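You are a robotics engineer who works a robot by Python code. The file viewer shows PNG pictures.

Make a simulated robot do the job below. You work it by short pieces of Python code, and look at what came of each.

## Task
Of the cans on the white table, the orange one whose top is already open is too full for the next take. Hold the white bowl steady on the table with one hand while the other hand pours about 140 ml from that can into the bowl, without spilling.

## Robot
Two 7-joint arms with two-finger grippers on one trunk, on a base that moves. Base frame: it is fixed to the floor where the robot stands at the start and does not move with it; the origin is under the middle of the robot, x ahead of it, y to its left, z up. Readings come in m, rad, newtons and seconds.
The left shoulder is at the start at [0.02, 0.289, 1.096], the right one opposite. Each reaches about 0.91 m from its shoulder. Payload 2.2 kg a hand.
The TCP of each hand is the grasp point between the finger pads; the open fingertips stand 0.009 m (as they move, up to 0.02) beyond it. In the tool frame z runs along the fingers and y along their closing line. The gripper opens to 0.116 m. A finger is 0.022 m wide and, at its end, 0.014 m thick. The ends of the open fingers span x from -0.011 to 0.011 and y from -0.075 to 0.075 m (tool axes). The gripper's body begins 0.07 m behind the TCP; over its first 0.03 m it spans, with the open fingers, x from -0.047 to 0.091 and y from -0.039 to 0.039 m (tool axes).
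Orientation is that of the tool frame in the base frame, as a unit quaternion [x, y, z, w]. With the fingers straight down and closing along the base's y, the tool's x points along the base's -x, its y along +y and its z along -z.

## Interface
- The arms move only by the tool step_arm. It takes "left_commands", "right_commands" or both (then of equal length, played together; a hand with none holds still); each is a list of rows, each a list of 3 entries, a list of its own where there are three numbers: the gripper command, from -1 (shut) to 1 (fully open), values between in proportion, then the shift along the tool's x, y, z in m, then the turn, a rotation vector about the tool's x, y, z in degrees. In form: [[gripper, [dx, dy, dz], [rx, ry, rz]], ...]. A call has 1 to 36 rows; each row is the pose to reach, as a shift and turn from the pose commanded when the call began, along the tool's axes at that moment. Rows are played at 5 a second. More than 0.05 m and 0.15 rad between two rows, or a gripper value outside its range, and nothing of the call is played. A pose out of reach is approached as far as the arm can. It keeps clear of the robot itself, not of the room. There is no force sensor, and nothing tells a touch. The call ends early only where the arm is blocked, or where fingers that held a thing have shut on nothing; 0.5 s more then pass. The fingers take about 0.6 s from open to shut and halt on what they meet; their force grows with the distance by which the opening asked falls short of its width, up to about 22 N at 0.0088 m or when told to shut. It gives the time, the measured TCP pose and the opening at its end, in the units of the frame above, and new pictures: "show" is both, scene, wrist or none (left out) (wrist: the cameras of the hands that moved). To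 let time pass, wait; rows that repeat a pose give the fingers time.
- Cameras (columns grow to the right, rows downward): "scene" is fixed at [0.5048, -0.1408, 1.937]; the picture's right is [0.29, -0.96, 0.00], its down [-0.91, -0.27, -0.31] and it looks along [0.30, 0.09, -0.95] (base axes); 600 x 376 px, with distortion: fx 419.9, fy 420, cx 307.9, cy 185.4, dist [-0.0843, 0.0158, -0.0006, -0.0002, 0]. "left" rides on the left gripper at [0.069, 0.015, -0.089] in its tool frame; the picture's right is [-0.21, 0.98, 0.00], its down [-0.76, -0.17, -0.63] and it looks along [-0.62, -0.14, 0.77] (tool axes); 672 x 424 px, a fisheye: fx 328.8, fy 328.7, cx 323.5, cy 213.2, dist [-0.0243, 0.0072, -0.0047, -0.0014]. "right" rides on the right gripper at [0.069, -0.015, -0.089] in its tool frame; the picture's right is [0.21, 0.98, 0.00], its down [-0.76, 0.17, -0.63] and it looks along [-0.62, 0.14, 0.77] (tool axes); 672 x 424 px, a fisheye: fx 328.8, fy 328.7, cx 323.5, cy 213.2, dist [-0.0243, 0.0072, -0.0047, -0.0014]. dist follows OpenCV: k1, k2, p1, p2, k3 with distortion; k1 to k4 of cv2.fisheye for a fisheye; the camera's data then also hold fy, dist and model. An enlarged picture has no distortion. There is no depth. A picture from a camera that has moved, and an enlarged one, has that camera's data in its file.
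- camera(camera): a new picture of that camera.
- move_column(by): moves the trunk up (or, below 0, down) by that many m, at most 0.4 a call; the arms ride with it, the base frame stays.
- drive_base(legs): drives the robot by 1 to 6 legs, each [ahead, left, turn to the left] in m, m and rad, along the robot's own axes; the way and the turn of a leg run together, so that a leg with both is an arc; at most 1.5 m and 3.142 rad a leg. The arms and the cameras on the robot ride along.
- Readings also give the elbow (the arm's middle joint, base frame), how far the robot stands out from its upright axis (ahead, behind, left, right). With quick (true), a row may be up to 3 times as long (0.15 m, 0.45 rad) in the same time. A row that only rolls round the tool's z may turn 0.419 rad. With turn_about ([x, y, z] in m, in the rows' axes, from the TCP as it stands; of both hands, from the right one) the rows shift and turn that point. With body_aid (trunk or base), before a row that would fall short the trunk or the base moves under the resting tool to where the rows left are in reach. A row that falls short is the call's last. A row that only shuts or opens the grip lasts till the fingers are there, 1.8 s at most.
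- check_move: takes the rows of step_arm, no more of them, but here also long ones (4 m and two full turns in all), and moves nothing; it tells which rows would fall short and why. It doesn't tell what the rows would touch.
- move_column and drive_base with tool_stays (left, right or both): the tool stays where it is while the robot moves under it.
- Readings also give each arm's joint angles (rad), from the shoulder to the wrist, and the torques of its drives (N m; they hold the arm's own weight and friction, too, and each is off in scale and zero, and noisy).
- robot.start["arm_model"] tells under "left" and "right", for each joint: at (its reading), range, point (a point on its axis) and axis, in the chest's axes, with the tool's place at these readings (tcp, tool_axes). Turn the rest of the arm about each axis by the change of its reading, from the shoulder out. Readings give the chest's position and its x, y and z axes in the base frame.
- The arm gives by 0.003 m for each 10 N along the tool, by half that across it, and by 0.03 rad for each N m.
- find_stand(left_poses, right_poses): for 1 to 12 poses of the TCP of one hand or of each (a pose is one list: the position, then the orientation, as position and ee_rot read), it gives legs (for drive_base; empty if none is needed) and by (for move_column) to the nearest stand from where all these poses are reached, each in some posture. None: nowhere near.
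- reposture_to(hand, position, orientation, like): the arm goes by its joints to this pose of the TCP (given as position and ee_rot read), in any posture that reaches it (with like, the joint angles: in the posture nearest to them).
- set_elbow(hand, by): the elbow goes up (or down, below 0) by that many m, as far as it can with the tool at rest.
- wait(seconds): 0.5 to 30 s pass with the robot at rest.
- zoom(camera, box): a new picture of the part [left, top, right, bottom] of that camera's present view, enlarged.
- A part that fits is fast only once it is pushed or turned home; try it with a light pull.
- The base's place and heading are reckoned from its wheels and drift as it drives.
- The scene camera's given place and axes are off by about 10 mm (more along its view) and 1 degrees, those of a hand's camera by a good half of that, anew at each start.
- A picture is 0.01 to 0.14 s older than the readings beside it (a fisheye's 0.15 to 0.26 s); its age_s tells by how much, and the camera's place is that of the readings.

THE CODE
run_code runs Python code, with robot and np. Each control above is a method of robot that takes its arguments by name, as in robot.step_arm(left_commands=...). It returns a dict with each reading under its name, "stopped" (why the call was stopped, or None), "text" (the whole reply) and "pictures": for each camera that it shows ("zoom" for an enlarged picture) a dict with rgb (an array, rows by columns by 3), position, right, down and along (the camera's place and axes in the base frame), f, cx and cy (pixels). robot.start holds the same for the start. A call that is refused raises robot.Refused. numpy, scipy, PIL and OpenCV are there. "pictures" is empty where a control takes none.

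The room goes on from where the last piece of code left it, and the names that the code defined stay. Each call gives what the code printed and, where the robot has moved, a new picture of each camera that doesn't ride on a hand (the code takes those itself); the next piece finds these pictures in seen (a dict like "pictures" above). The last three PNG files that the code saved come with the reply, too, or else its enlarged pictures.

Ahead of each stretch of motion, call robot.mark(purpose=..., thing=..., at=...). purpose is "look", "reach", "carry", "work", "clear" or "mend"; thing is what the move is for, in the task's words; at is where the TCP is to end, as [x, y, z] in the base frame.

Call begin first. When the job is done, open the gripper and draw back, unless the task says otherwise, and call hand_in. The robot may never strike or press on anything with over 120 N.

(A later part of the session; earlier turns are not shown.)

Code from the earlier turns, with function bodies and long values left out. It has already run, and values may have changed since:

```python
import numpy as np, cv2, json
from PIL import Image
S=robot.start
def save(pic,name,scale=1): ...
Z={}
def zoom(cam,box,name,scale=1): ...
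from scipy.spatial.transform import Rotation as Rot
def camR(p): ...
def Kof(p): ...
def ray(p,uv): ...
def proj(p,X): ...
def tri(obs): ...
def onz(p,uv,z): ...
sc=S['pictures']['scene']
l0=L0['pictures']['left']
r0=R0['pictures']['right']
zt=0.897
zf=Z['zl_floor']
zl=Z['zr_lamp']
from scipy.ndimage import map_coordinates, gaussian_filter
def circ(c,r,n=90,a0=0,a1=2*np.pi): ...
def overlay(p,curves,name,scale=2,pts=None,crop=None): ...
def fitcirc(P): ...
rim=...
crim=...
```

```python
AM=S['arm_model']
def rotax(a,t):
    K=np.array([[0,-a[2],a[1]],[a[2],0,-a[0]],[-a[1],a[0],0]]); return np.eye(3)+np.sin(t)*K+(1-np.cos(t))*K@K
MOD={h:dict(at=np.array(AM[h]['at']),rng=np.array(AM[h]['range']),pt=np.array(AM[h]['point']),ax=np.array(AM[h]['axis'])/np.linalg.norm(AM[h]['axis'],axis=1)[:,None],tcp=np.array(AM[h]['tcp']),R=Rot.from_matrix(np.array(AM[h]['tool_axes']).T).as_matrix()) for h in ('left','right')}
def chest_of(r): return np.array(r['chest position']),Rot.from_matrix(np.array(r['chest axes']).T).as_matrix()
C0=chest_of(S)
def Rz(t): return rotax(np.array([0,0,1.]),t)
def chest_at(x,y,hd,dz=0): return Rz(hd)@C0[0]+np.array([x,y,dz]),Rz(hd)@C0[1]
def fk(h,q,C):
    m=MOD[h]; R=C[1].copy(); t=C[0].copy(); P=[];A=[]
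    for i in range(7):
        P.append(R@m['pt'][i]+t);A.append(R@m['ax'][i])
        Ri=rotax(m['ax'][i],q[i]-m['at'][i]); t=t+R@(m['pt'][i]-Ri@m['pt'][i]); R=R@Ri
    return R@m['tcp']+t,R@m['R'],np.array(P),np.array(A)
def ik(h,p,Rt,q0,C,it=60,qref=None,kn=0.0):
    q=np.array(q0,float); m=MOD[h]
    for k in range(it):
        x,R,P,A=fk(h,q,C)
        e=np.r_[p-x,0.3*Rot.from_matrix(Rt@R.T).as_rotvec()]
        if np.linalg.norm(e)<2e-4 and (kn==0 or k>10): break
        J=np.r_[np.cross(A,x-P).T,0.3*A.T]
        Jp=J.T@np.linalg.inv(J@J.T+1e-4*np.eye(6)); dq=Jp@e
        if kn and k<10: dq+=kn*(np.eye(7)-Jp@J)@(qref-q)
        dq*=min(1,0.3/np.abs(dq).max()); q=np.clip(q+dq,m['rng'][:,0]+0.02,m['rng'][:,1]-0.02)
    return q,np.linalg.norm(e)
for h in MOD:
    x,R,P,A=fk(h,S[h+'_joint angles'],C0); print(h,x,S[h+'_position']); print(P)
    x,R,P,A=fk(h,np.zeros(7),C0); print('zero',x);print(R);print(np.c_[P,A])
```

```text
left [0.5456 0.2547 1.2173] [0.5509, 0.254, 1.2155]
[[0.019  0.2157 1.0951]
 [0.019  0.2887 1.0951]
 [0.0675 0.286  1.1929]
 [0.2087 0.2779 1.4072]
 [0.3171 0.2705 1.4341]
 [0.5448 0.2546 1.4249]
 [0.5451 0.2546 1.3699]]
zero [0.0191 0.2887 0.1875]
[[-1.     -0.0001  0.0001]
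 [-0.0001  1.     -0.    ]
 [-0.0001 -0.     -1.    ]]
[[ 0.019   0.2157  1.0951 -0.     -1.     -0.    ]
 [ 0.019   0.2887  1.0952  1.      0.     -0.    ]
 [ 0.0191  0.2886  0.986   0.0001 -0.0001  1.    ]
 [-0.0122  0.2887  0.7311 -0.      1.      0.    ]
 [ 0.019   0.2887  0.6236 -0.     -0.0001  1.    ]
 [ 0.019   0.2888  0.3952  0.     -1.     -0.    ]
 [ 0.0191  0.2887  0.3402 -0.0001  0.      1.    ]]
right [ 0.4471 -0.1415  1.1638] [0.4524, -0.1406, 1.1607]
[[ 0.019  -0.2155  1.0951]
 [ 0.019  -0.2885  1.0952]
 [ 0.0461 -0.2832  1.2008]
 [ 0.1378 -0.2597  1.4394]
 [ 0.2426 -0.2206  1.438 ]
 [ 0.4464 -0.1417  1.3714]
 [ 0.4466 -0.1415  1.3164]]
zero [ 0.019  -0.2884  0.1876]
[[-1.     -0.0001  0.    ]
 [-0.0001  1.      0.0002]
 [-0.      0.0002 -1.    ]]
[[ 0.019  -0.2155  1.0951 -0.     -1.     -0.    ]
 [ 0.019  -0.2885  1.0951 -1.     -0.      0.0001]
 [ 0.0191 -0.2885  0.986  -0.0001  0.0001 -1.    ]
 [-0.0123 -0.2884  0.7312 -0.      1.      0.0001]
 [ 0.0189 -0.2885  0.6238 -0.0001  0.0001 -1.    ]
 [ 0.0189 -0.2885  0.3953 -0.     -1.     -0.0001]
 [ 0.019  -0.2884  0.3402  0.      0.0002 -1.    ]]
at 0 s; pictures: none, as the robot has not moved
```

```python
D=np.pi/180
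zt=0.898; CANH=0.134; CANR=0.0265
can=np.array([0.553,-0.217]); bowl=np.array([0.957,0.0]); zr=0.961; RB=0.076; OPEN=143*D
others=dict(blue1=(0.713,-0.084),blue2=(0.650,-0.419),or2=(0.935,-0.315))
def az(a): return np.array([np.cos(a),np.sin(a),0.])
UP=np.array([0,0,1.])
def graspR(al,p,top=True):
    z=az(al)*np.cos(p)-UP*np.sin(p); x=az(al)*np.sin(p)+UP*np.cos(p)
    if not top: x=-x
    return np.c_[x,np.cross(z,x),z]
def lip_plan(t):
    td=t/D
    h=np.interp(td,[0,30,45,60,75,90],[0.105,0.075,0.056,0.042,0.03,0.024])
    d=np.interp(td,[0,30,45,60,75,90],[-0.015,0.022,0.033,0.038,0.04,0.04])
    return h,d
def pour_pose(t,phi,al,p,top,hg):
    Rc=rotax(np.cross(UP,az(phi)),t)@Rz(phi-OPEN)
    h,d=lip_plan(t)
    lip=np.r_[bowl,zr+h]-az(phi)*(RB-d)
    rel=az(OPEN)*0.025+UP*(CANH-hg)
    return lip-Rc@rel,Rc@graspR(al,p,top)
def arm_spheres(h,q,C):
    x,R,P,A=fk(h,q,C); s=[]
    for a,b,r in ((P[1],P[3],0.055),(P[3],P[4],0.055),(P[4],P[5],0.05),(P[5]-A[5]*0.035,P[5]+A[5]*0.035,0.052),(P[5],x-R[:,2]*0.11,0.047)):
        for u in np.linspace(0,1,6): s.append(np.r_[a+(b-a)*u,r])
    for c in ([0.06,0,-0.10,0.04],[-0.02,0,-0.10,0.04],[0,0.04,-0.03,0.018],[0,-0.04,-0.03,0.018],[0,0.033,0.005,0.014],[0,-0.033,0.005,0.014]): s.append(np.r_[x+R@np.array(c[:3]),c[3]])
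    return np.array(s)
def dcyl(s,c,r,ztop):
    dr=np.hypot(s[:,0]-c[0],s[:,1]-c[1])-r; dz=s[:,2]-ztop
    return (np.where((dr<0)&(dz<0),np.maximum(dr,dz),np.hypot(np.maximum(dr,0),np.maximum(dz,0)))-s[:,3]).min()
def dtable(s):
    dr=0.504-(0.844*s[:,0]-0.536*s[:,1]); dz=s[:,2]-zt
    return (np.hypot(np.maximum(dr,0),np.maximum(dz,0))-s[:,3]).min()
def clear(s): 
    d={k:dcyl(s,v,CANR,zt+CANH) for k,v in others.items()}; d['table']=dtable(s); d['glass']=dcyl(s,(0.885,-0.485),0.05,1.02); d['cube']=dcyl(s,(0.86,-0.277),0.025,0.93); return d
for top,p,hg in ((True,15*D,0.062),(True,25*D,0.062),(False,27*D,0.075)):
  for al in (53*D,68*D,80*D):
    for phi in (90*D,105*D,120*D):
        out=[]
        for t in (0,45*D,82*D):
            x,R=pour_pose(t,phi,al,p,top,hg); out.append(x-R[:,2]*0.207)
        if top: print(round(p/D),round(al/D),round(phi/D),np.array(out).round(3).tolist())
r=robot.check_move(right_commands=[[1,[0,0,0.02],[0,0,20]]]); print(r)
```

```text
15 53 90 [[0.757, -0.116, 1.048], [0.757, -0.074, 1.022], [0.757, -0.058, 1.01]]
15 53 105 [[0.794, -0.164, 1.048], [0.783, -0.123, 1.022], [0.779, -0.108, 1.01]]
15 53 120 [[0.842, -0.2, 1.048], [0.821, -0.164, 1.022], [0.813, -0.15, 1.01]]
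15 68 90 [[0.764, -0.168, 1.048], [0.764, -0.11, 1.058], [0.764, -0.065, 1.062]]
15 68 105 [[0.814, -0.212, 1.048], [0.799, -0.157, 1.058], [0.787, -0.113, 1.062]]
15 68 120 [[0.874, -0.242, 1.048], [0.845, -0.192, 1.058], [0.822, -0.153, 1.062]]
15 80 90 [[0.779, -0.207, 1.048], [0.779, -0.138, 1.086], [0.779, -0.07, 1.1]]
15 80 105 [[0.838, -0.246, 1.048], [0.821, -0.179, 1.086], [0.803, -0.114, 1.1]]
15 80 120 [[0.906, -0.268, 1.048], [0.872, -0.208, 1.086], [0.838, -0.15, 1.1]]
25 53 90 [[0.769, -0.116, 1.081], [0.769, -0.05, 1.046], [0.769, -0.024, 1.015]]
25 53 105 [[0.806, -0.161, 1.081], [0.789, -0.097, 1.046], [0.782, -0.072, 1.015]]
25 53 120 [[0.853, -0.194, 1.081], [0.819, -0.137, 1.046], [0.807, -0.115, 1.015]]
25 68 90 [[0.776, -0.165, 1.081], [0.776, -0.084, 1.08], [0.776, -0.031, 1.063]]
25 68 105 [[0.825, -0.206, 1.081], [0.804, -0.128, 1.08], [0.79, -0.077, 1.063]]
25 68 120 [[0.882, -0.233, 1.081], [0.842, -0.163, 1.08], [0.816, -0.117, 1.063]]
25 80 90 [[0.79, -0.201, 1.081], [0.79, -0.11, 1.106], [0.79, -0.036, 1.099]]
25 80 105 [[0.848, -0.238, 1.081], [0.824, -0.149, 1.106], [0.805, -0.078, 1.099]]
25 80 120 [[0.913, -0.258, 1.081], [0.867, -0.179, 1.106], [0.83, -0.115, 1.099]]
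{'stopped': None, 'text': 'every row is in reach', 'every row is in reach': '', 'pictures': {}}
at 0 s; pictures: scene
```

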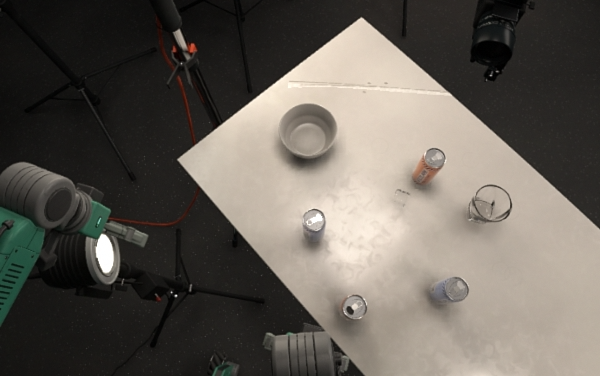

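```python
def interp(a,b,n):
    rv=Rot.from_matrix(b[1]@a[1].T).as_rotvec()
    return [(a[0]+(b[0]-a[0])*u,Rot.from_rotvec(rv*u).as_matrix()@a[1]) for u in np.linspace(0,1,n+1)[1:]]
def follow(h,q,poses,C):
    Q=[];E=[]
    for p,R in poses:
        q,e=ik(h,p,R,q,C,it=25);Q.append(q);E.append(e)
    return np.array(Q),np.array(E)
def margin(h,Q): 
    m=MOD[h]['rng']; return np.minimum(Q-m[:,0],m[:,1]-Q).min(0)
def simR(st,al,p,top,hg,phi,verbose=True):
    C=chest_at(*st); q0=np.array(S['right_joint angles']); a=fk('right',q0,C)[:2]
    Rg=graspR(al,p,top); g=(np.r_[can,zt+hg],Rg); pre=(g[0]-az(al)*0.05+UP*0.09,Rg); lift=(g[0]+UP*0.11,Rg)
    p0=pour_pose(0,phi,al,p,top,hg); p0h=(p0[0]+UP*0.02,p0[1]); mid=(np.array([0.75,-0.2,g[0][2]+0.11]),interp(g,p0,2)[0][1])
    segs=[interp(a,pre,14),interp(pre,g,4),interp(g,lift,3),interp(lift,mid,5)+interp(mid,p0h,5),[pour_pose(t*D,phi,al,p,top,hg) for t in range(0,91,10)]]
    q=q0;out=[]
    for nm,sg in zip(('pre','grasp','lift','carry','pour'),segs):
        Q,E=follow('right',q,sg,C);q=Q[-1]
        cl=[clear(arm_spheres('right',qq,C)) for qq in Q]; cm={k:min(c[k] for c in cl) for k in cl[0]}; k=min(cm,key=cm.get)
        out.append((E.max(),margin('right',Q).min(),cm[k]))
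        if verbose: print('  ',nm,'err %.3f'%E.max(),'q',q.round(2),'marg',margin('right',Q).min().round(2),margin('right',Q).argmin()+1,k,round(cm[k],3),'elb',fk('right',q,C)[2][3].round(2))
    return np.array(out)
for st in [(0.18,-0.08,0,0.0),(0.18,-0.08,0,0.1),(0.18,-0.15,10*D,0.05)]:
    for top,p,hg in ((True,20*D,0.062),(False,27*D,0.075)):
        print(st,top); simR(st,78*D,p,top,hg,108*D)
```

```text
(0.18, -0.08, 0, 0.0) True
   pre err 0.000 q [ 2.86  0.72  0.02  2.39  0.98 -0.66  0.7 ] marg 0.09 1 blue2 0.069 elb [ 0.31 -0.61  1.35]
   grasp err 0.000 q [ 2.37  0.84  0.36  2.37  1.21 -0.4   0.28] marg 0.12 4 blue2 0.026 elb [ 0.4  -0.63  1.26]
   lift err 0.000 q [ 2.78  0.7   0.24  2.38  1.1  -0.54  0.72] marg 0.12 4 blue2 0.041 elb [ 0.33 -0.6   1.35]
   carry err 0.000 q [ 1.94 -0.04  0.39  0.85  1.33 -0.38  1.28] marg 0.22 4 blue2 0.041 elb [ 0.55 -0.34  1.2 ]
   pour err 0.348 q [ 2.09 -0.38 -0.52  1.28  0.73  0.06  1.7 ] marg 0.02 2 or2 -0.023 elb [ 0.51 -0.25  1.24]
(0.18, -0.08, 0, 0.0) False
   pre err 0.007 q [ 2.51  1.27  0.75  2.37 -0.59 -0.51 -0.85] marg 0.02 1 blue2 0.073 elb [ 0.29 -0.71  1.19]
   grasp err 0.000 q [ 2.18  1.08  0.78  2.38 -0.62 -0.19 -1.01] marg 0.12 4 table 0.027 elb [ 0.37 -0.68  1.19]
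   lift err 0.000 q [ 2.48  1.07  0.82  2.35 -0.5  -0.37 -0.82] marg 0.13 4 blue2 0.051 elb [ 0.33 -0.68  1.24]
   carry err 0.000 q [ 1.83  0.1   0.95  0.77 -0.33 -0.35 -0.7 ] marg 0.25 4 or2 0.038 elb [ 0.56 -0.38  1.17]
   pour err 0.036 q [ 1.93 -0.38  0.32  0.72 -1.6  -0.69 -0.07] marg 0.02 2 blue1 0.007 elb [ 0.52 -0.22  1.19]
(0.18, -0.08, 0, 0.1) True
   pre err 0.000 q [ 2.49  0.92  0.16  2.36  0.94 -0.48  0.45] marg 0.1 1 blue2 0.074 elb [ 0.36 -0.65  1.36]
   grasp err 0.000 q [ 1.91  0.94  0.59  2.26  1.16 -0.31  0.07] marg 0.17 4 blue2 0.025 elb [ 0.42 -0.65  1.25]
   lift err 0.000 q [ 2.36  0.9   0.42  2.38  1.09 -0.33  0.42] marg 0.14 4 blue2 0.035 elb [ 0.39 -0.65  1.34]
   carry err 0.000 q [ 1.72  0.01  0.58  0.77  1.3  -0.32  1.05] marg 0.22 4 or2 0.048 elb [ 0.56 -0.36  1.22]
   pour err 0.001 q [ 1.81 -0.38  0.2   0.79  1.28  0.51  0.27] marg 0.02 2 blue1 0.007 elb [ 0.53 -0.23  1.24]
(0.18, -0.08, 0, 0.1) False
   pre err 0.004 q [ 2.2   1.27  0.74  2.39 -0.68 -0.35 -1.05] marg 0.02 1 blue2 0.073 elb [ 0.32 -0.71  1.25]
   grasp err 0.000 q [ 1.79  1.07  0.88  2.31 -0.65 -0.09 -1.24] marg 0.14 4 table 0.027 elb [ 0.4  -0.68  1.22]
   lift err 0.000 q [ 2.23  1.07  0.76  2.39 -0.56 -0.19 -1.03] marg 0.13 4 blue2 0.056 elb [ 0.37 -0.68  1.3 ]
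   carry err 0.000 q [ 1.64  0.11  1.03  0.74 -0.33 -0.26 -0.87] marg 0.22 4 or2 0.038 elb [ 0.56 -0.38  1.2 ]
   pour err 0.762 q [ 1.75 -0.38  0.1   0.67 -1.62 -0.63  0.13] marg 0.02 2 blue2 -0.021 elb [ 0.54 -0.23  1.23]
(0.18, -0.15, 0.17453292519943295, 0.05) True
   pre err 0.054 q [ 2.72  1.16  0.18  2.49  1.13 -0.11  0.41] marg 0.02 4 blue2 0.042 elb [ 0.39 -0.74  1.27]
   grasp err 0.045 q [1.37 1.22 1.34 2.48 0.57 0.19 0.65] marg 0.02 4 blue2 0.033 elb [ 0.45 -0.73  1.11]
   lift err 0.037 q [1.99 1.23 1.1  2.49 1.14 0.22 0.47] marg 0.02 4 blue2 0.039 elb [ 0.45 -0.74  1.19]
   carry err 0.000 q [1.64 0.36 1.23 1.08 1.04 0.14 0.77] marg 0.05 4 blue2 0.041 elb [ 0.61 -0.47  1.16]
   pour err 0.000 q [ 1.85 -0.08  0.73  0.95  0.96  0.87  0.11] marg 0.32 2 blue1 0.004 elb [ 0.59 -0.32  1.22]
(0.18, -0.15, 0.17453292519943295, 0.05) False
   pre err 0.053 q [ 2.7   1.24  0.39  2.49 -1.19 -0.19 -0.3 ] marg 0.02 1 blue2 0.039 elb [ 0.39 -0.75  1.25]
   grasp err 0.050 q [ 2.37  0.66  0.27  2.49 -1.09  0.5  -0.44] marg 0.02 4 blue2 0.026 elb [ 0.51 -0.6   1.33]
   lift err 0.031 q [ 2.68  0.88  0.44  2.49 -1.18  0.09 -0.11] marg 0.02 4 blue2 0.039 elb [ 0.43 -0.68  1.35]
   carry err 0.000 q [ 1.84  0.26  0.89  1.03 -1.04 -0.12  0.04] marg 0.07 4 or2 0.051 elb [ 0.61 -0.44  1.22]
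   pour err 0.009 q [ 1.89 -0.38  0.18  0.8  -1.58 -0.75  0.12] marg 0.02 2 blue1 0.004 elb [ 0.55 -0.24  1.22]
at 0 s; pictures: none, as the robot has not moved
```

```python
def prof_sil(p,c,prof,n=180):
    return [circ([c[0],c[1],z],r,n) for r,z in prof]
# outline points -> (r,z) envelope: each ray gives hyperbola r(z); the profile is tangent to all
def envelope(p,c,pts,zs):
    d=ray(p,pts); out=[]
    for z in zs:
        X=p['position']+d*((z-p['position'][2])/d[:,2])[:,None]; rr=np.hypot(*(X[:,:2]-c).T); out.append((z,rr.min(),rr.argmin()))
    return np.array(out)
def gray(p,s=0.7): return gaussian_filter(p['rgb'].astype(float).mean(2),s)
def snap(p,U,w=4,sign=0,closed=False,g=None):
    g=gray(p) if g is None else g; U=np.array(U,float)
    T=(np.roll(U,-1,0)-np.roll(U,1,0)) if closed else np.gradient(U,axis=0); T/=np.linalg.norm(T,axis=1)[:,None]; N=np.c_[T[:,1],-T[:,0]]
    s=np.arange(-w,w+.01,0.1); out=[];st=[]
    for u,n in zip(U,N):
        P=u+s[:,None]*n; v=map_coordinates(g,[P[:,1],P[:,0]],order=3,prefilter=False,mode='nearest'); dv=np.gradient(v)*10
        k=np.argmax(np.abs(dv) if sign==0 else sign*dv); out.append(P[k]); st.append(dv[k])
    return np.array(out),np.array(st)
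def dens(pts,step=3):
    from scipy.interpolate import PchipInterpolator
    pts=np.array(pts,float); s=np.r_[0,np.cumsum(np.linalg.norm(np.diff(pts,axis=0),axis=1))]
    return PchipInterpolator(s,pts)(np.arange(0,s[-1],step))
p=Z['zl_bowl']
c,r,_=fitcirc(onz(p,rim['zl_bowl'],0.961))
for it in range(3):
    U,st=snap(p,proj(p,circ([*c,0.961],r,120)),3,closed=True); c,r,sd=fitcirc(onz(p,U[np.abs(st)>2],0.961)); print(c,r,sd)
A,_=snap(p,dens([(140,308),(170,263),(215,204),(260,174),(300,155),(335,146),(365,144)]),4)
B,_=snap(p,dens([(365,144),(410,149),(460,170),(510,210),(545,252),(562,300),(572,370)]),4)
zs=np.arange(0.955,0.89,-0.004)
print(np.c_[envelope(p,c,A,zs),envelope(p,c,B,zs)[:,1:]])
overlay(p,[circ([*c,0.961],r)],'o.png',2,pts=np.r_[A,B,U],crop=(100,110,600,520));
```

```text
[ 0.9594 -0.0026] 0.07715568088833795 0.000415355050888087
[ 0.9594 -0.0029] 0.07729602149658446 0.00043631508068536236
[ 0.9593 -0.003 ] 0.07727410433328215 0.00048055476983014533
[[  0.955    0.0751   6.       0.0751 109.    ]
 [  0.951    0.0743  10.       0.0739 109.    ]
 [  0.947    0.0733  14.       0.0733 109.    ]
 [  0.943    0.0722  18.       0.0726 101.    ]
 [  0.939    0.0712  20.       0.0714  98.    ]
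 [  0.935    0.07    26.       0.0702  94.    ]
 [  0.931    0.0687  30.       0.0691  92.    ]
 [  0.927    0.0676  31.       0.0679  89.    ]
 [  0.923    0.0666  33.       0.0671  89.    ]
 [  0.919    0.0661  33.       0.0667  81.    ]
 [  0.915    0.0642  56.       0.0642  59.    ]
 [  0.911    0.0614  62.       0.0601  42.    ]
 [  0.907    0.0585  66.       0.0557  42.    ]
 [  0.903    0.0555  70.       0.0515  42.    ]
 [  0.899    0.0524  89.       0.0475  41.    ]
 [  0.895    0.0479  94.       0.0436  41.    ]
 [  0.891    0.0434  97.       0.04    41.    ]]
at 0 s; pictures: o.png
```

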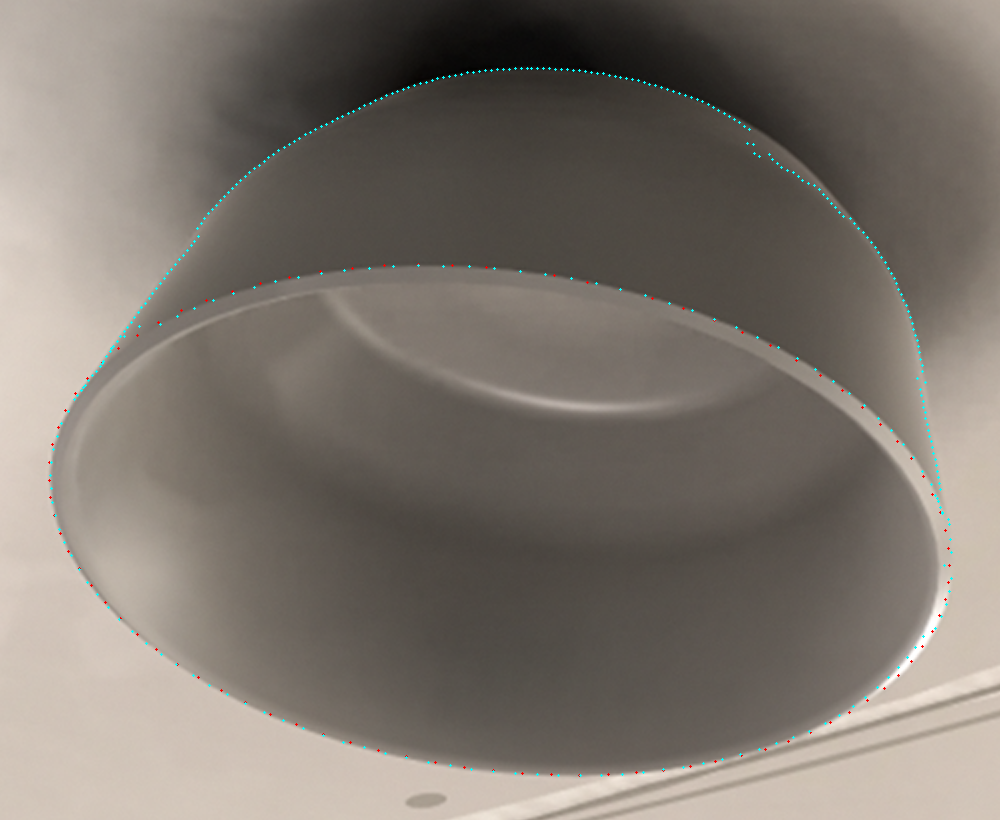

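```python
def arm_spheres(h,q,C):
    x,R,P,A=fk(h,q,C); s=[]
    for a,b,r in ((P[1],P[3],0.052),(P[3],P[4],0.05),(P[4],P[5],0.042),(P[5]-A[5]*0.025,P[5]+A[5]*0.025,0.04),(P[5],x-R[:,2]*0.11,0.04)):
        for u in np.linspace(0,1,6): s.append(np.r_[a+(b-a)*u,r])
    for c in ([0.06,0,-0.10,0.04],[-0.02,0,-0.10,0.04],[0,0.04,-0.03,0.018],[0,-0.04,-0.03,0.018],[0,0.033,0.005,0.014],[0,-0.033,0.005,0.014]): s.append(np.r_[x+R@np.array(c[:3]),c[3]])
    return np.array(s)
def holdpose(b,pitch,lean=14.5*D,depth=0.004,rb=None,c=None,z=None):
    rb=RB-0.0015 if rb is None else rb; c=bowl if c is None else c; z=zr if z is None else z
    n=az(b); dn=-UP*np.cos(lean)-n*np.sin(lean); y=n*np.cos(lean)-UP*np.sin(lean); tg=az(b-np.pi/2)
    zz=dn*np.cos(pitch)+tg*np.sin(pitch)
    return np.r_[c,z]+n*rb+dn*depth,np.c_[np.cross(y,zz),y,zz]
def simL(st,b,pitch):
    C=chest_at(*st); q0=np.array(S['left_joint angles']); a=fk('left',q0,C)[:2]
    g=holdpose(b,pitch); pre=(g[0]-g[1][:,2]*0.08,g[1]); q=q0
    for nm,sg in (('pre',interp(a,pre,12)),('g',interp(pre,g,3))):
        Q,E=follow('left',q,sg,C);q=Q[-1];P=fk('left',q,C)[2]
        print('  L',nm,'err %.3f'%E.max(),q.round(2),margin('left',Q).min().round(2),margin('left',Q).argmin()+1,'elb',P[3].round(2),'wr',P[5].round(3))
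for st in [(0.195,-0.06,4*D,0.0),(0.195,-0.06,4*D,0.08),(0.2,-0.09,5*D,0.08)]:
    print(st)
    for p,al,phi in ((15,80,112),(22,80,115)):
        simR(st,al*D,p*D,True,0.062,phi*D)
    simL(st,88*D,35*D); simL(st,88*D,45*D)
```

```text
(0.195, -0.06, 0.06981317007977318, 0.0)
   pre err 0.011 q [ 2.95  0.67 -0.27  2.44  1.02 -0.88  0.54] marg 0.02 1 blue2 0.06 elb [ 0.33 -0.57  1.36]
   grasp err 0.000 q [ 2.52  0.84  0.05  2.43  1.21 -0.63  0.17] marg 0.06 4 table 0.029 elb [ 0.42 -0.6   1.28]
   lift err 0.000 q [ 2.93  0.69 -0.05  2.46  1.15 -0.73  0.56] marg 0.04 1 blue2 0.045 elb [ 0.34 -0.57  1.36]
   carry err 0.000 q [ 1.98  0.13  0.39  1.02  1.52 -0.51  0.95] marg 0.12 1 or2 0.028 elb [ 0.58 -0.36  1.21]
   pour err 0.137 q [ 2.14 -0.38 -0.34  1.21  2.83 -0.11 -0.74] marg 0.02 2 or2 0.017 elb [ 0.53 -0.2   1.26]
   pre err 0.020 q [ 2.95  0.48 -0.29  2.44  1.06 -0.93  0.55] marg 0.02 1 blue2 0.063 elb [ 0.34 -0.52  1.4 ]
   grasp err 0.000 q [ 2.6   0.63 -0.03  2.45  1.32 -0.69  0.16] marg 0.05 4 blue2 0.04 elb [ 0.43 -0.55  1.33]
   lift err 0.010 q [ 2.95  0.45 -0.11  2.45  1.2  -0.84  0.59] marg 0.02 1 blue2 0.055 elb [ 0.34 -0.5   1.41]
   carry err 0.000 q [ 1.99 -0.02  0.13  0.88  1.41 -0.65  1.3 ] marg 0.07 1 or2 0.025 elb [ 0.58 -0.31  1.21]
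   pour err 0.069 q [ 2.13 -0.38 -0.01  1.09  1.4   0.26  0.35] marg 0.02 2 or2 0.018 elb [ 0.53 -0.19  1.25]
  L pre err 0.000 [ 2.29 -0.12  0.22  1.18  0.13 -0.47  0.08] 0.28 2 elb [0.49 0.2  1.31] wr [0.797 0.138 1.185]
  L g err 0.000 [ 2.05 -0.17  0.19  0.9   0.12 -0.51  0.1 ] 0.23 2 elb [0.53 0.18 1.23] wr [0.842 0.12  1.122]
  L pre err 0.000 [ 2.35 -0.12  0.23  1.4   0.12 -0.13  0.1 ] 0.28 2 elb [0.48 0.2  1.33] wr [0.758 0.131 1.154]
  L g err 0.000 [ 2.11 -0.18  0.19  1.09  0.12 -0.2   0.11] 0.22 2 elb [0.52 0.18 1.25] wr [0.814 0.115 1.099]
(0.195, -0.06, 0.06981317007977318, 0.08)
   pre err 0.000 q [ 2.75  0.99 -0.16  2.42  0.84 -0.62  0.47] marg 0.09 1 blue2 0.065 elb [ 0.36 -0.65  1.34]
   grasp err 0.000 q [ 2.07  1.09  0.37  2.33  0.98 -0.43  0.16] marg 0.11 4 table 0.029 elb [ 0.43 -0.65  1.23]
   lift err 0.000 q [ 2.61  1.04  0.15  2.45  0.92 -0.43  0.51] marg 0.06 4 blue2 0.045 elb [ 0.38 -0.65  1.32]
   carry err 0.000 q [ 1.76  0.23  0.69  0.96  1.33 -0.41  0.82] marg 0.15 4 or2 0.028 elb [ 0.59 -0.39  1.22]
   pour err 0.000 q [1.77 0.13 0.93 1.12 0.69 0.72 0.03] marg 0.53 2 or2 0.014 elb [ 0.6  -0.34  1.23]
   pre err 0.000 q [ 2.8   0.9  -0.16  2.44  0.82 -0.56  0.55] marg 0.08 4 blue2 0.071 elb [ 0.36 -0.63  1.37]
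   grasp err 0.000 q [ 2.16  1.08  0.36  2.37  0.95 -0.29  0.25] marg 0.08 4 table 0.041 elb [ 0.42 -0.65  1.25]
   lift err 0.000 q [ 2.69  0.93  0.11  2.46  0.92 -0.39  0.59] marg 0.05 4 blue2 0.056 elb [ 0.38 -0.63  1.36]
   carry err 0.000 q [ 1.81  0.11  0.44  0.84  1.16 -0.51  1.2 ] marg 0.14 4 or2 0.028 elb [ 0.59 -0.35  1.23]
   pour err 0.000 q [ 1.98 -0.32  0.1   1.06  1.06  0.39  0.56] marg 0.08 2 or2 0.02 elb [ 0.55 -0.2   1.28]
  L pre err 0.000 [ 2.17 -0.11  0.23  1.22  0.11 -0.32  0.06] 0.29 2 elb [0.51 0.2  1.35] wr [0.797 0.138 1.185]
  L g err 0.000 [ 1.92 -0.18  0.19  0.89  0.11 -0.39  0.08] 0.23 2 elb [0.54 0.18 1.27] wr [0.842 0.12  1.122]
  L pre err 0.000 [ 2.21 -0.12  0.24  1.41  0.1   0.02  0.08] 0.28 2 elb [0.5  0.2  1.37] wr [0.758 0.131 1.154]
  L g err 0.000 [ 1.96 -0.18  0.19  1.06  0.11 -0.09  0.09] 0.22 2 elb [0.54 0.18 1.28] wr [0.814 0.115 1.099]
(0.2, -0.09, 0.08726646259971647, 0.08)
   pre err 0.000 q [ 2.7   1.05 -0.06  2.48  0.91 -0.49  0.41] marg 0.04 4 blue2 0.064 elb [ 0.38 -0.68  1.32]
   grasp err 0.000 q [ 1.92  1.12  0.56  2.38  1.15 -0.32 -0.01] marg 0.05 4 table 0.029 elb [ 0.44 -0.68  1.21]
   lift err 0.004 q [ 2.47  1.1   0.34  2.49  1.04 -0.28  0.4 ] marg 0.02 4 blue2 0.043 elb [ 0.4  -0.68  1.29]
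   carry err 0.000 q [ 1.74  0.25  0.78  1.    1.36 -0.33  0.72] marg 0.1 4 or2 0.026 elb [ 0.61 -0.41  1.21]
   pour err 0.000 q [1.76 0.09 0.95 1.11 0.7  0.76 0.02] marg 0.49 2 or2 0.012 elb [ 0.61 -0.35  1.23]
   pre err 0.002 q [ 2.76  0.96 -0.06  2.49  0.9  -0.43  0.5 ] marg 0.02 4 blue2 0.07 elb [ 0.38 -0.66  1.36]
   grasp err 0.000 q [ 1.94  1.14  0.63  2.41  1.08 -0.13  0.1 ] marg 0.03 4 blue2 0.04 elb [ 0.44 -0.68  1.21]
   lift err 0.010 q [ 2.59  0.99  0.28  2.49  1.05 -0.24  0.49] marg 0.02 4 blue2 0.053 elb [ 0.4  -0.66  1.34]
   carry err 0.000 q [ 1.82  0.1   0.48  0.88  1.2  -0.45  1.15] marg 0.1 4 or2 0.029 elb [ 0.6  -0.37  1.24]
   pour err 0.000 q [ 1.98 -0.36  0.09  1.04  1.17  0.41  0.5 ] marg 0.04 2 or2 0.021 elb [ 0.56 -0.22  1.28]
  L pre err 0.000 [ 2.17 -0.06  0.24  1.24  0.1  -0.31  0.01] 0.3 1 elb [0.51 0.2  1.36] wr [0.797 0.138 1.185]
  L g err 0.000 [ 1.93 -0.13  0.21  0.92  0.1  -0.38  0.02] 0.27 2 elb [0.55 0.18 1.27] wr [0.842 0.12  1.122]
  L pre err 0.000 [ 2.21 -0.05  0.26  1.44  0.08  0.02  0.02] 0.29 1 elb [0.5  0.2  1.37] wr [0.758 0.131 1.154]
  L g err 0.000 [ 1.97 -0.12  0.23  1.09  0.09 -0.08  0.03] 0.28 2 elb [0.54 0.18 1.29] wr [0.814 0.115 1.099]
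at 0 s; pictures: none, as the robot has not moved
```

```python
import io,contextlib
ST=S
def pose(h,r=None):
    r=ST if r is None else r
    return np.array(r[h+'_position'],float),Rot.from_quat(r[h+'_ee_rot']).as_matrix()
def zoom_at(cam,X,rad,name,view=None,sv=False):
    view=robot.camera(camera=cam)['pictures'][cam] if view is None else view
    X=np.array(X,float); d=X-view['position']; d/=np.linalg.norm(d); a=np.cross(d,view['down']);a/=np.linalg.norm(a);b=np.cross(d,a)
    U=proj(view,[X+rad*(np.cos(t)*a+np.sin(t)*b) for t in np.linspace(0,6.28,16)])
    H,W=view['rgb'].shape[:2]
    box=[float(max(0,U[:,0].min())),float(max(0,U[:,1].min())),float(min(W,U[:,0].max())),float(min(H,U[:,1].max()))]
    z=robot.zoom(camera=cam,box=[int(round(v)) for v in box])['pictures']['zoom']; z['cam']=cam; z['stand']=STAND
    if cam!='scene': z['tool']=pose(cam)
    Z[name]=z
    if sv: save(z,name+'.png',sv)
    return z
STAND=0
for k,z in Z.items():
    z['cam']={'z_':'scene','zl':'left','zr':'right'}[k[:2]]; z['stand']=0
    if z['cam']!='scene': z['tool']=pose(z['cam'])
for k,v in others.items(): zoom_at('scene',[*v,1.0],0.07,'s0_'+k,sc)
zoom_at('scene',[0.885,-0.485,0.95],0.08,'s0_glass',sc); zoom_at('scene',[0.86,-0.28,0.91],0.07,'s0_cube',sc)
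zoom_at('scene',[0.957,-0.005,0.95],0.082,'s0_bowl',sc)
zoom_at('right',[*can,1.03],0.035,'r0_can',r0); zoom_at('left',[*can,1.03],0.04,'l0_can',l0)
zoom_at('right',[*bowl,0.94],0.09,'r0_bowl',r0); zoom_at('left',[*bowl,0.94],0.09,'l0_bowl',l0)
robot.mark(purpose='reach',thing='the open orange can and the white bowl',at=[0.652,-0.174,1.241])
ST=robot.move_column(by=0.08); print(ST['stopped'])
ST=robot.drive_base(legs=[[0.1875,-0.0746,0.07]]); print(ST['text']); STAND=1
l1=robot.camera(camera='left')['pictures']['left']; r1=robot.camera(camera='right')['pictures']['right']
save(l1,'l.png',1.5); save(r1,'r.png',1.5); save(ST['pictures']['scene'],'scene.png',2)
```

```text
None
t: 3.8
left_position: [0.7196, 0.224, 1.2938]
left_ee_rot: [-0.034, 0.999, -0.001, -0.001]
left_width: 0.1143
left_joint angles: [2.681, -0.023, 0.066, 1.15, -0.009, -1.529, 0.072]
left_joint torques: [18.54, -0.86, 0.96, -7.73, -0.3, 0.02, 0.05]
left_elbow: [0.3816, 0.222, 1.4867]
right_position: [0.6464, -0.1781, 1.2417]
right_ee_rot: [-0.035, 0.999, -0.002, -0.001]
right_width: 0.1144
right_joint angles: [2.89, -0.051, 0.356, 1.613, -0.044, -1.274, 0.37]
right_joint torques: [14.82, 4.8, 0.34, -8.1, -0.04, 0.18, -0.13]
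right_elbow: [0.3445, -0.3157, 1.5198]
trunk travel left (down, up): [-0.319, 0.171]
robot x, y, heading: [0.1861, -0.0658, 0.066]
stands out: [0.598, 0.31, 0.348, 0.348]
chest position: [0.1912, -0.067, 1.174]
chest axes: [[0.9977, 0.068, -0.0033], [-0.068, 0.9977, -0.0004], [0.0032, 0.0006, 1.0]]
at 4 s; pictures: scene, l.png, r.png, scene.png
```

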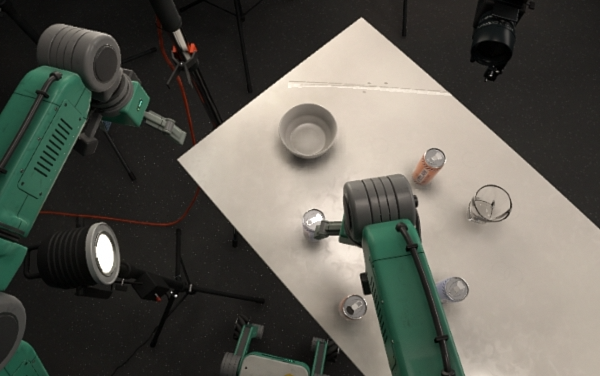

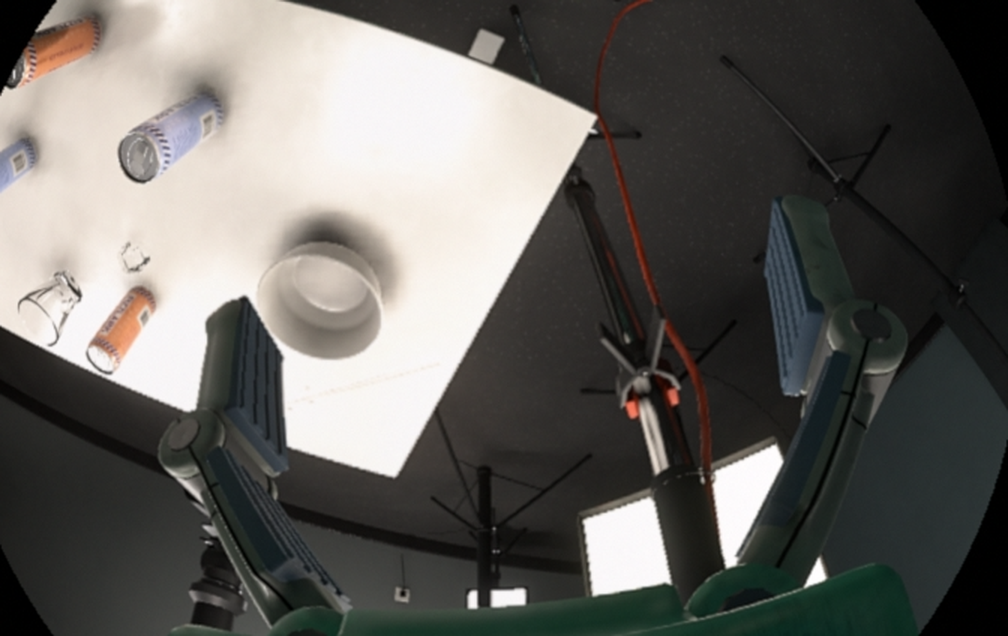

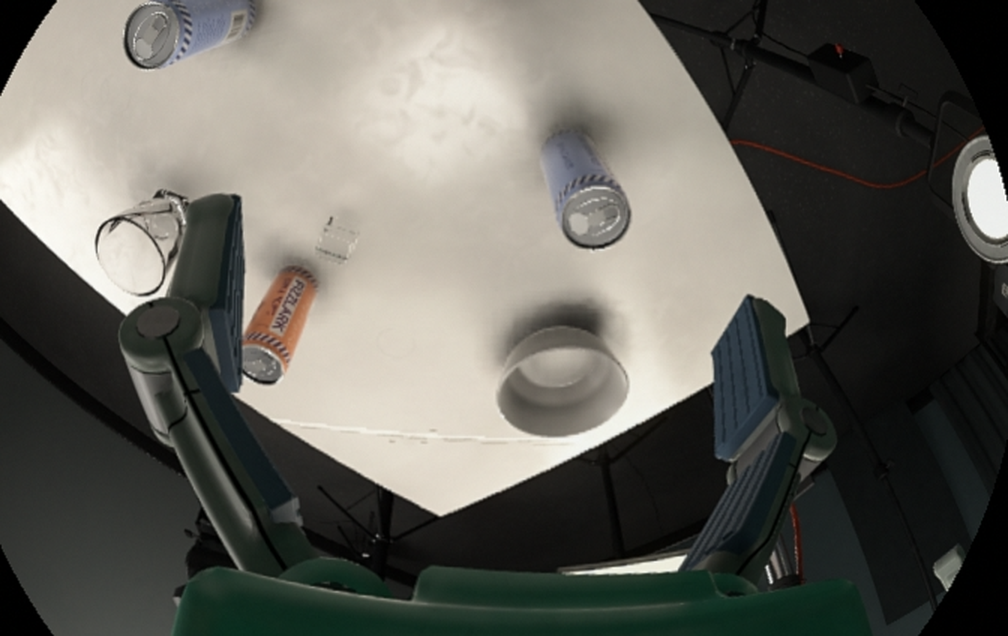

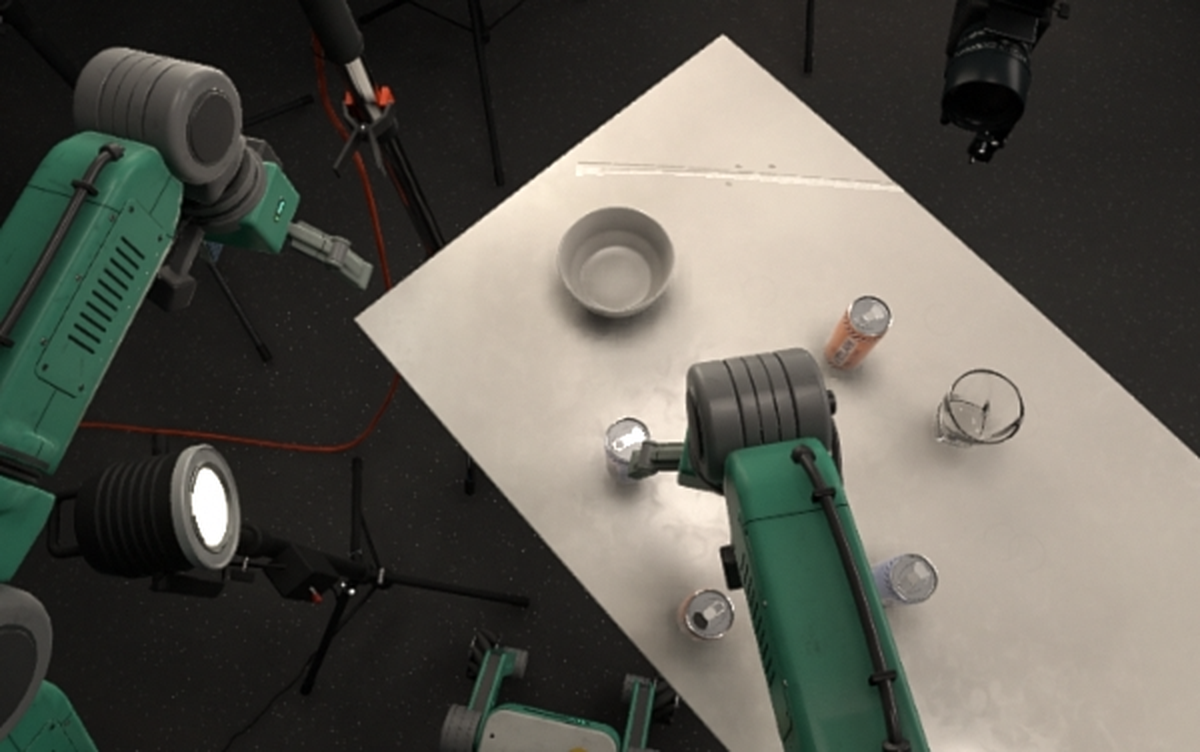

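```python
zoom_at('left',[*bowl,0.94],0.09,'l1_bowl',l1); zoom_at('right',[*bowl,0.94],0.09,'r1_bowl',r1)
zoom_at('left',[*others['blue1'],0.97],0.085,'l1_blue1',l1); zoom_at('right',[*others['blue1'],0.98],0.075,'r1_blue1',r1)
zoom_at('left',[*others['or2'],0.97],0.085,'l1_or2',l1); zoom_at('right',[*others['or2'],0.97],0.085,'r1_or2',r1)
zoom_at('right',[*others['blue2'],1.0],0.06,'r1_blue2',r1)
zoom_at('left',[1.16,-0.13,0.897],0.06,'l1_dots',l1); zoom_at('right',[1.16,-0.13,0.897],0.06,'r1_dots',r1); zoom_at('scene',[1.16,-0.13,0.897],0.09,'s_dots',sc)
zoom_at('left',[0.80,0.32,0.897],0.04,'l1_c1',l1); zoom_at('right',[0.80,0.32,0.897],0.05,'r1_c1',r1); zoom_at('scene',[0.80,0.32,0.897],0.08,'s_c1',sc)
zoom_at('left',[1.395,-0.045,0.897],0.06,'l1_c2',l1); zoom_at('right',[1.395,-0.045,0.897],0.06,'r1_c2',r1); zoom_at('scene',[1.395,-0.045,0.897],0.08,'s_c2',sc)
zoom_at('left',[*can,0.99],0.07,'l1_can',l1)
def sheet(names,fn,cols=3,ims=None):
    n=len(names); rows=(n+cols-1)//cols; im=np.zeros((rows*672,cols*672,3),np.uint8)
    for i,k in enumerate(names):
        a=Z[k]['rgb'] if ims is None else ims[i]; y,x=(i//cols)*672,(i%cols)*672; im[y:y+a.shape[0],x:x+a.shape[1]]=a
        cv2.putText(im,k,(x+5,y+20),0,0.7,(255,255,0),2)
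    Image.fromarray(im).save(fn)
sheet(['l1_bowl','r1_bowl'],'a.png',2)
sheet(['l1_blue1','r1_blue1','l1_or2','r1_or2'],'b.png',2)
sheet(['l1_dots','r1_dots','s_dots','l1_can'],'c.png',2)
```

```text
at 4 s; pictures: a.png, b.png, c.png
```

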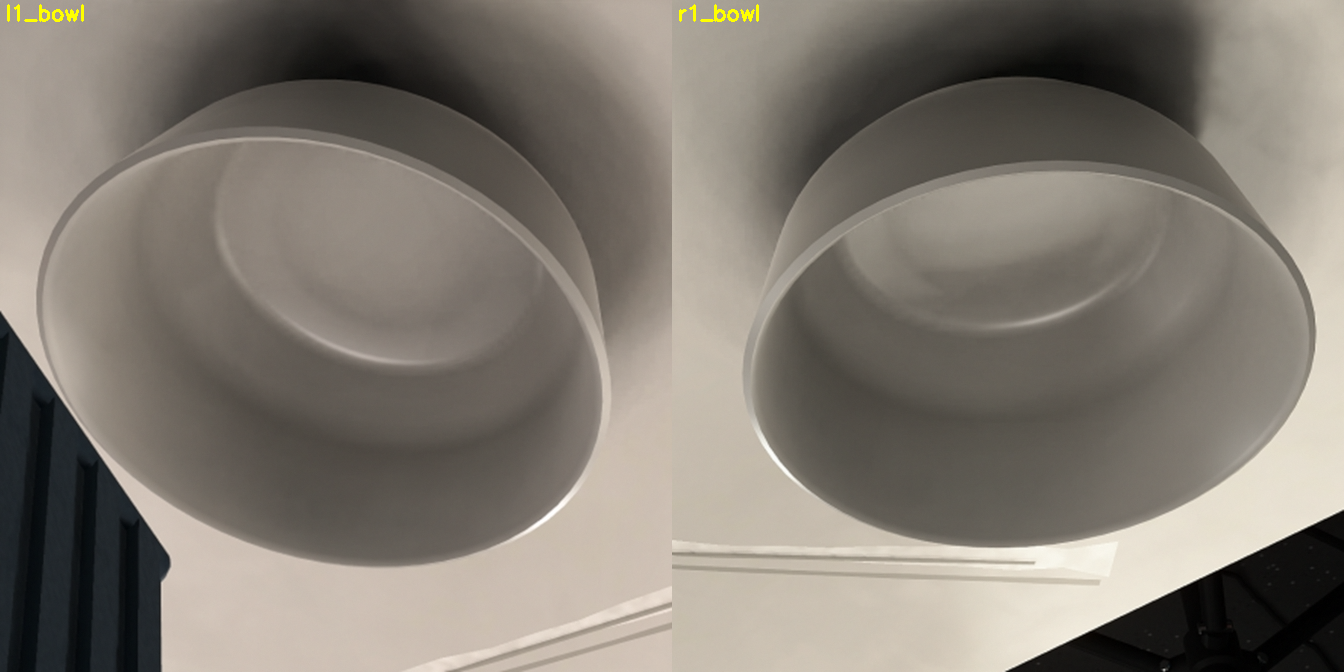

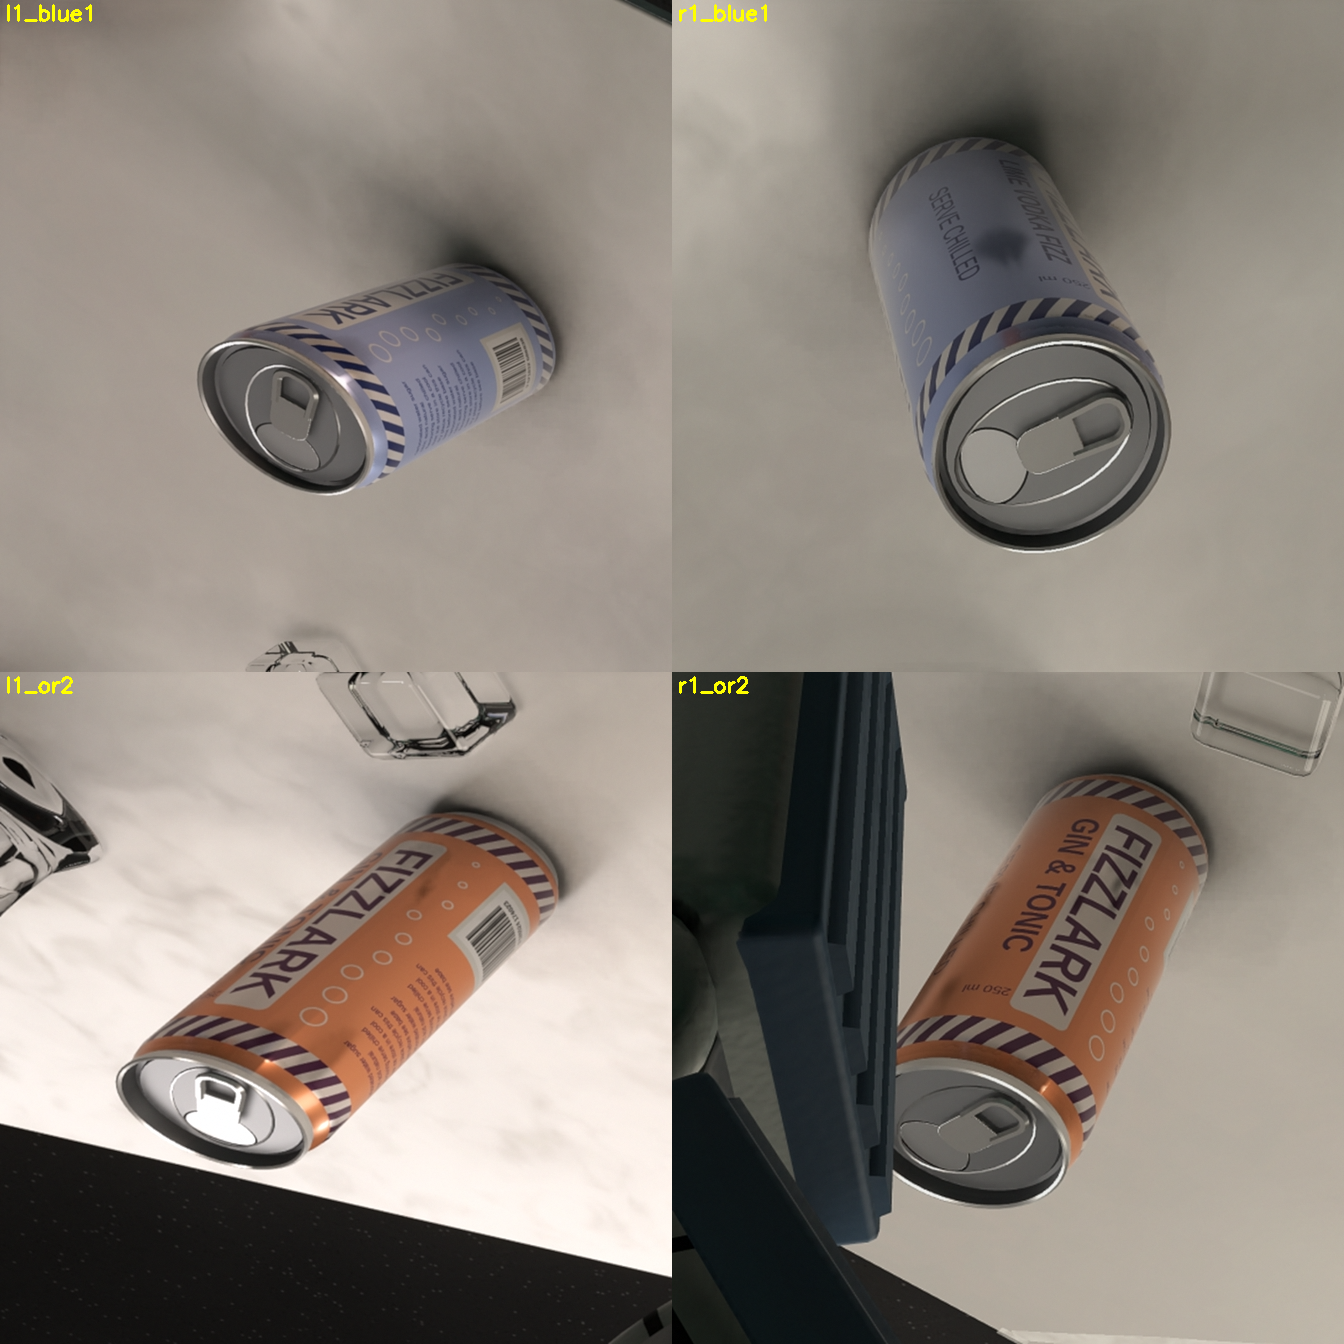

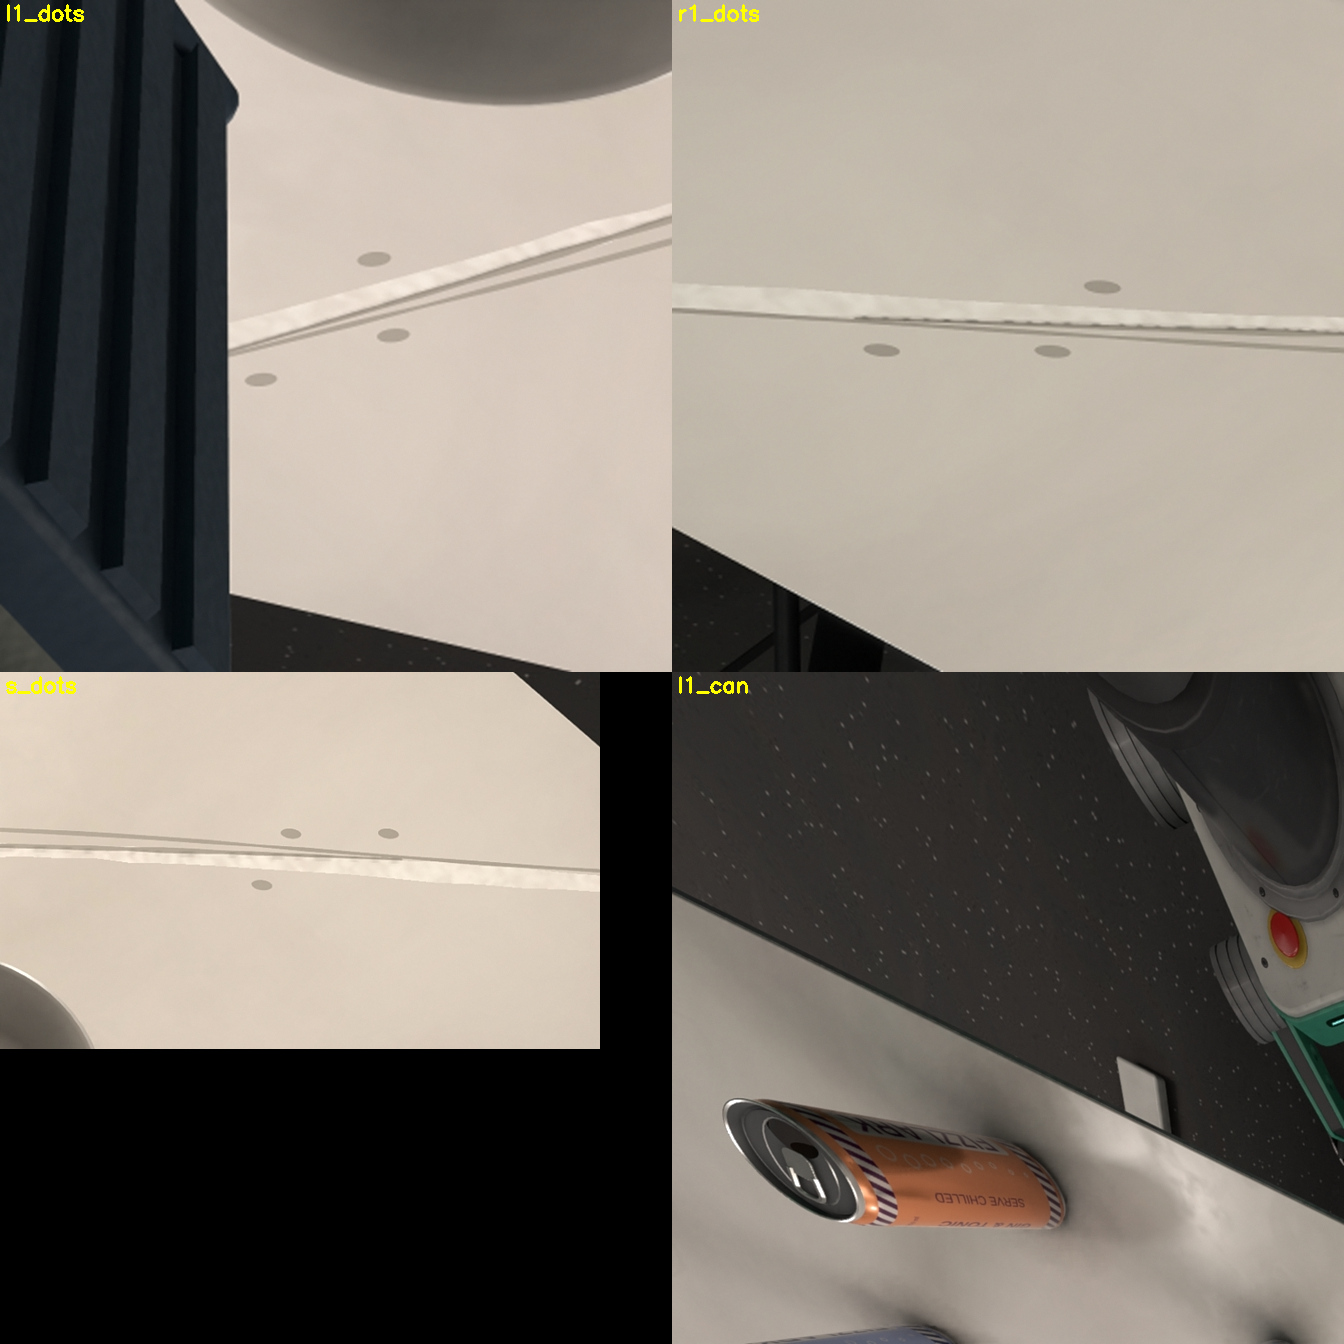

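```python
for k,p,cam,stn,rd in (('sc',sc,'scene',0,S),('l0',l0,'left',0,S),('r0',r0,'right',0,S),('l1',l1,'left',1,ST),('r1',r1,'right',1,ST)):
    p['cam']=cam;p['stand']=stn
    if cam!='scene': p['tool']=pose(cam,rd)
    Z[k]=p
def ellipse_snap(name,pts,w=3,thr=2,n=100,mask=None):
    p=Z[name]; U=np.array(pts,np.float32); g=gray(p)
    for it in range(3):
        (cx,cy),(a,b),an=cv2.fitEllipse(U.astype(np.float32)); t=np.linspace(0,2*np.pi,n,endpoint=False); an*=D
        E=np.c_[a/2*np.cos(t),b/2*np.sin(t)]@np.array([[np.cos(an),np.sin(an)],[-np.sin(an),np.cos(an)]])+[cx,cy]
        V,st=snap(p,E,w if it==0 else 1.5,closed=True,g=g); ok=(np.abs(st)>thr)&(np.linalg.norm(V-E,axis=1)<(w if it==0 else 1.5)-0.05)
        if mask is not None: ok&=mask(V)
        U=V[ok]
    return U
CO=[] # circle obs (view,obj,pts)
init={('z_bowl','bowl'):rim['z_bowl'],('zl_bowl','bowl'):rim['zl_bowl'],('zr_bowl','bowl'):rim['zr_bowl'],
('l1_bowl','bowl'):[(37,297),(255,126),(611,395),(385,567),(120,163),(500,205),(200,513),(540,528)],
('r1_bowl','bowl'):[(71,375),(388,160),(644,332),(330,547),(170,223),(590,228),(130,492),(560,473)],
('z_can','can'):[(225,168),(299,92),(373,168),(299,245),(247,114),(351,222),(351,115),(247,222)],
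('zr_can','can'):[(146,475),(270,385),(440,530),(320,624),(185,406),(400,443),(200,575),(410,594)],
('zl_can','can'):[(99,405),(140,383),(287,470),(250,497),(230,408),(160,471)],
('l1_can','can'):[(51,445),(66,427),(191,526),(168,549),(140,458),(100,517)],
('z_blue','blue1'):[(223,158),(294,86),(366,156),(294,227),(244,107),(345,206),(345,107),(244,206)],
('zr_bowl','blue1'):[(204,364),(281,315),(357,362),(281,407),(228,329),(335,329),(228,395),(335,394)],
('l1_blue1','blue1'):[(197,385),(250,336),(375,445),(320,495),(335,372),(235,457)],
('r1_blue1','blue1'):[(260,450),(385,333),(499,435),(360,553),(465,362),(290,523),(300,366),(460,518)],
('z_can2','or2'):[(263,122),(326,63),(401,132),(336,192),(285,76),(380,85),(283,171),(382,175)],
('l1_or2','or2'):[(116,412),(165,378),(312,462),(260,497),(260,402),(165,471)],
('r1_or2','or2'):[(216,445),(288,385),(400,470),(328,535),(370,415),(245,502)]}
ims=[]
for (k,o),v in init.items():
    U=ellipse_snap(k,v); CO.append((k,o,U)); ims.append(overlay(Z[k],[],None,1,pts=U))
sheet([k for k,o in init][:9],'a.png',3,ims[:9]); sheet([k for k,o in init][9:],'b.png',3,ims[9:])
sheet(['l1_c1','r1_c1','s_c1','l1_c2','r1_c2','s_c2'],'c.png',3)
```

```text
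at 4 s; pictures: none, as the robot has not moved
```

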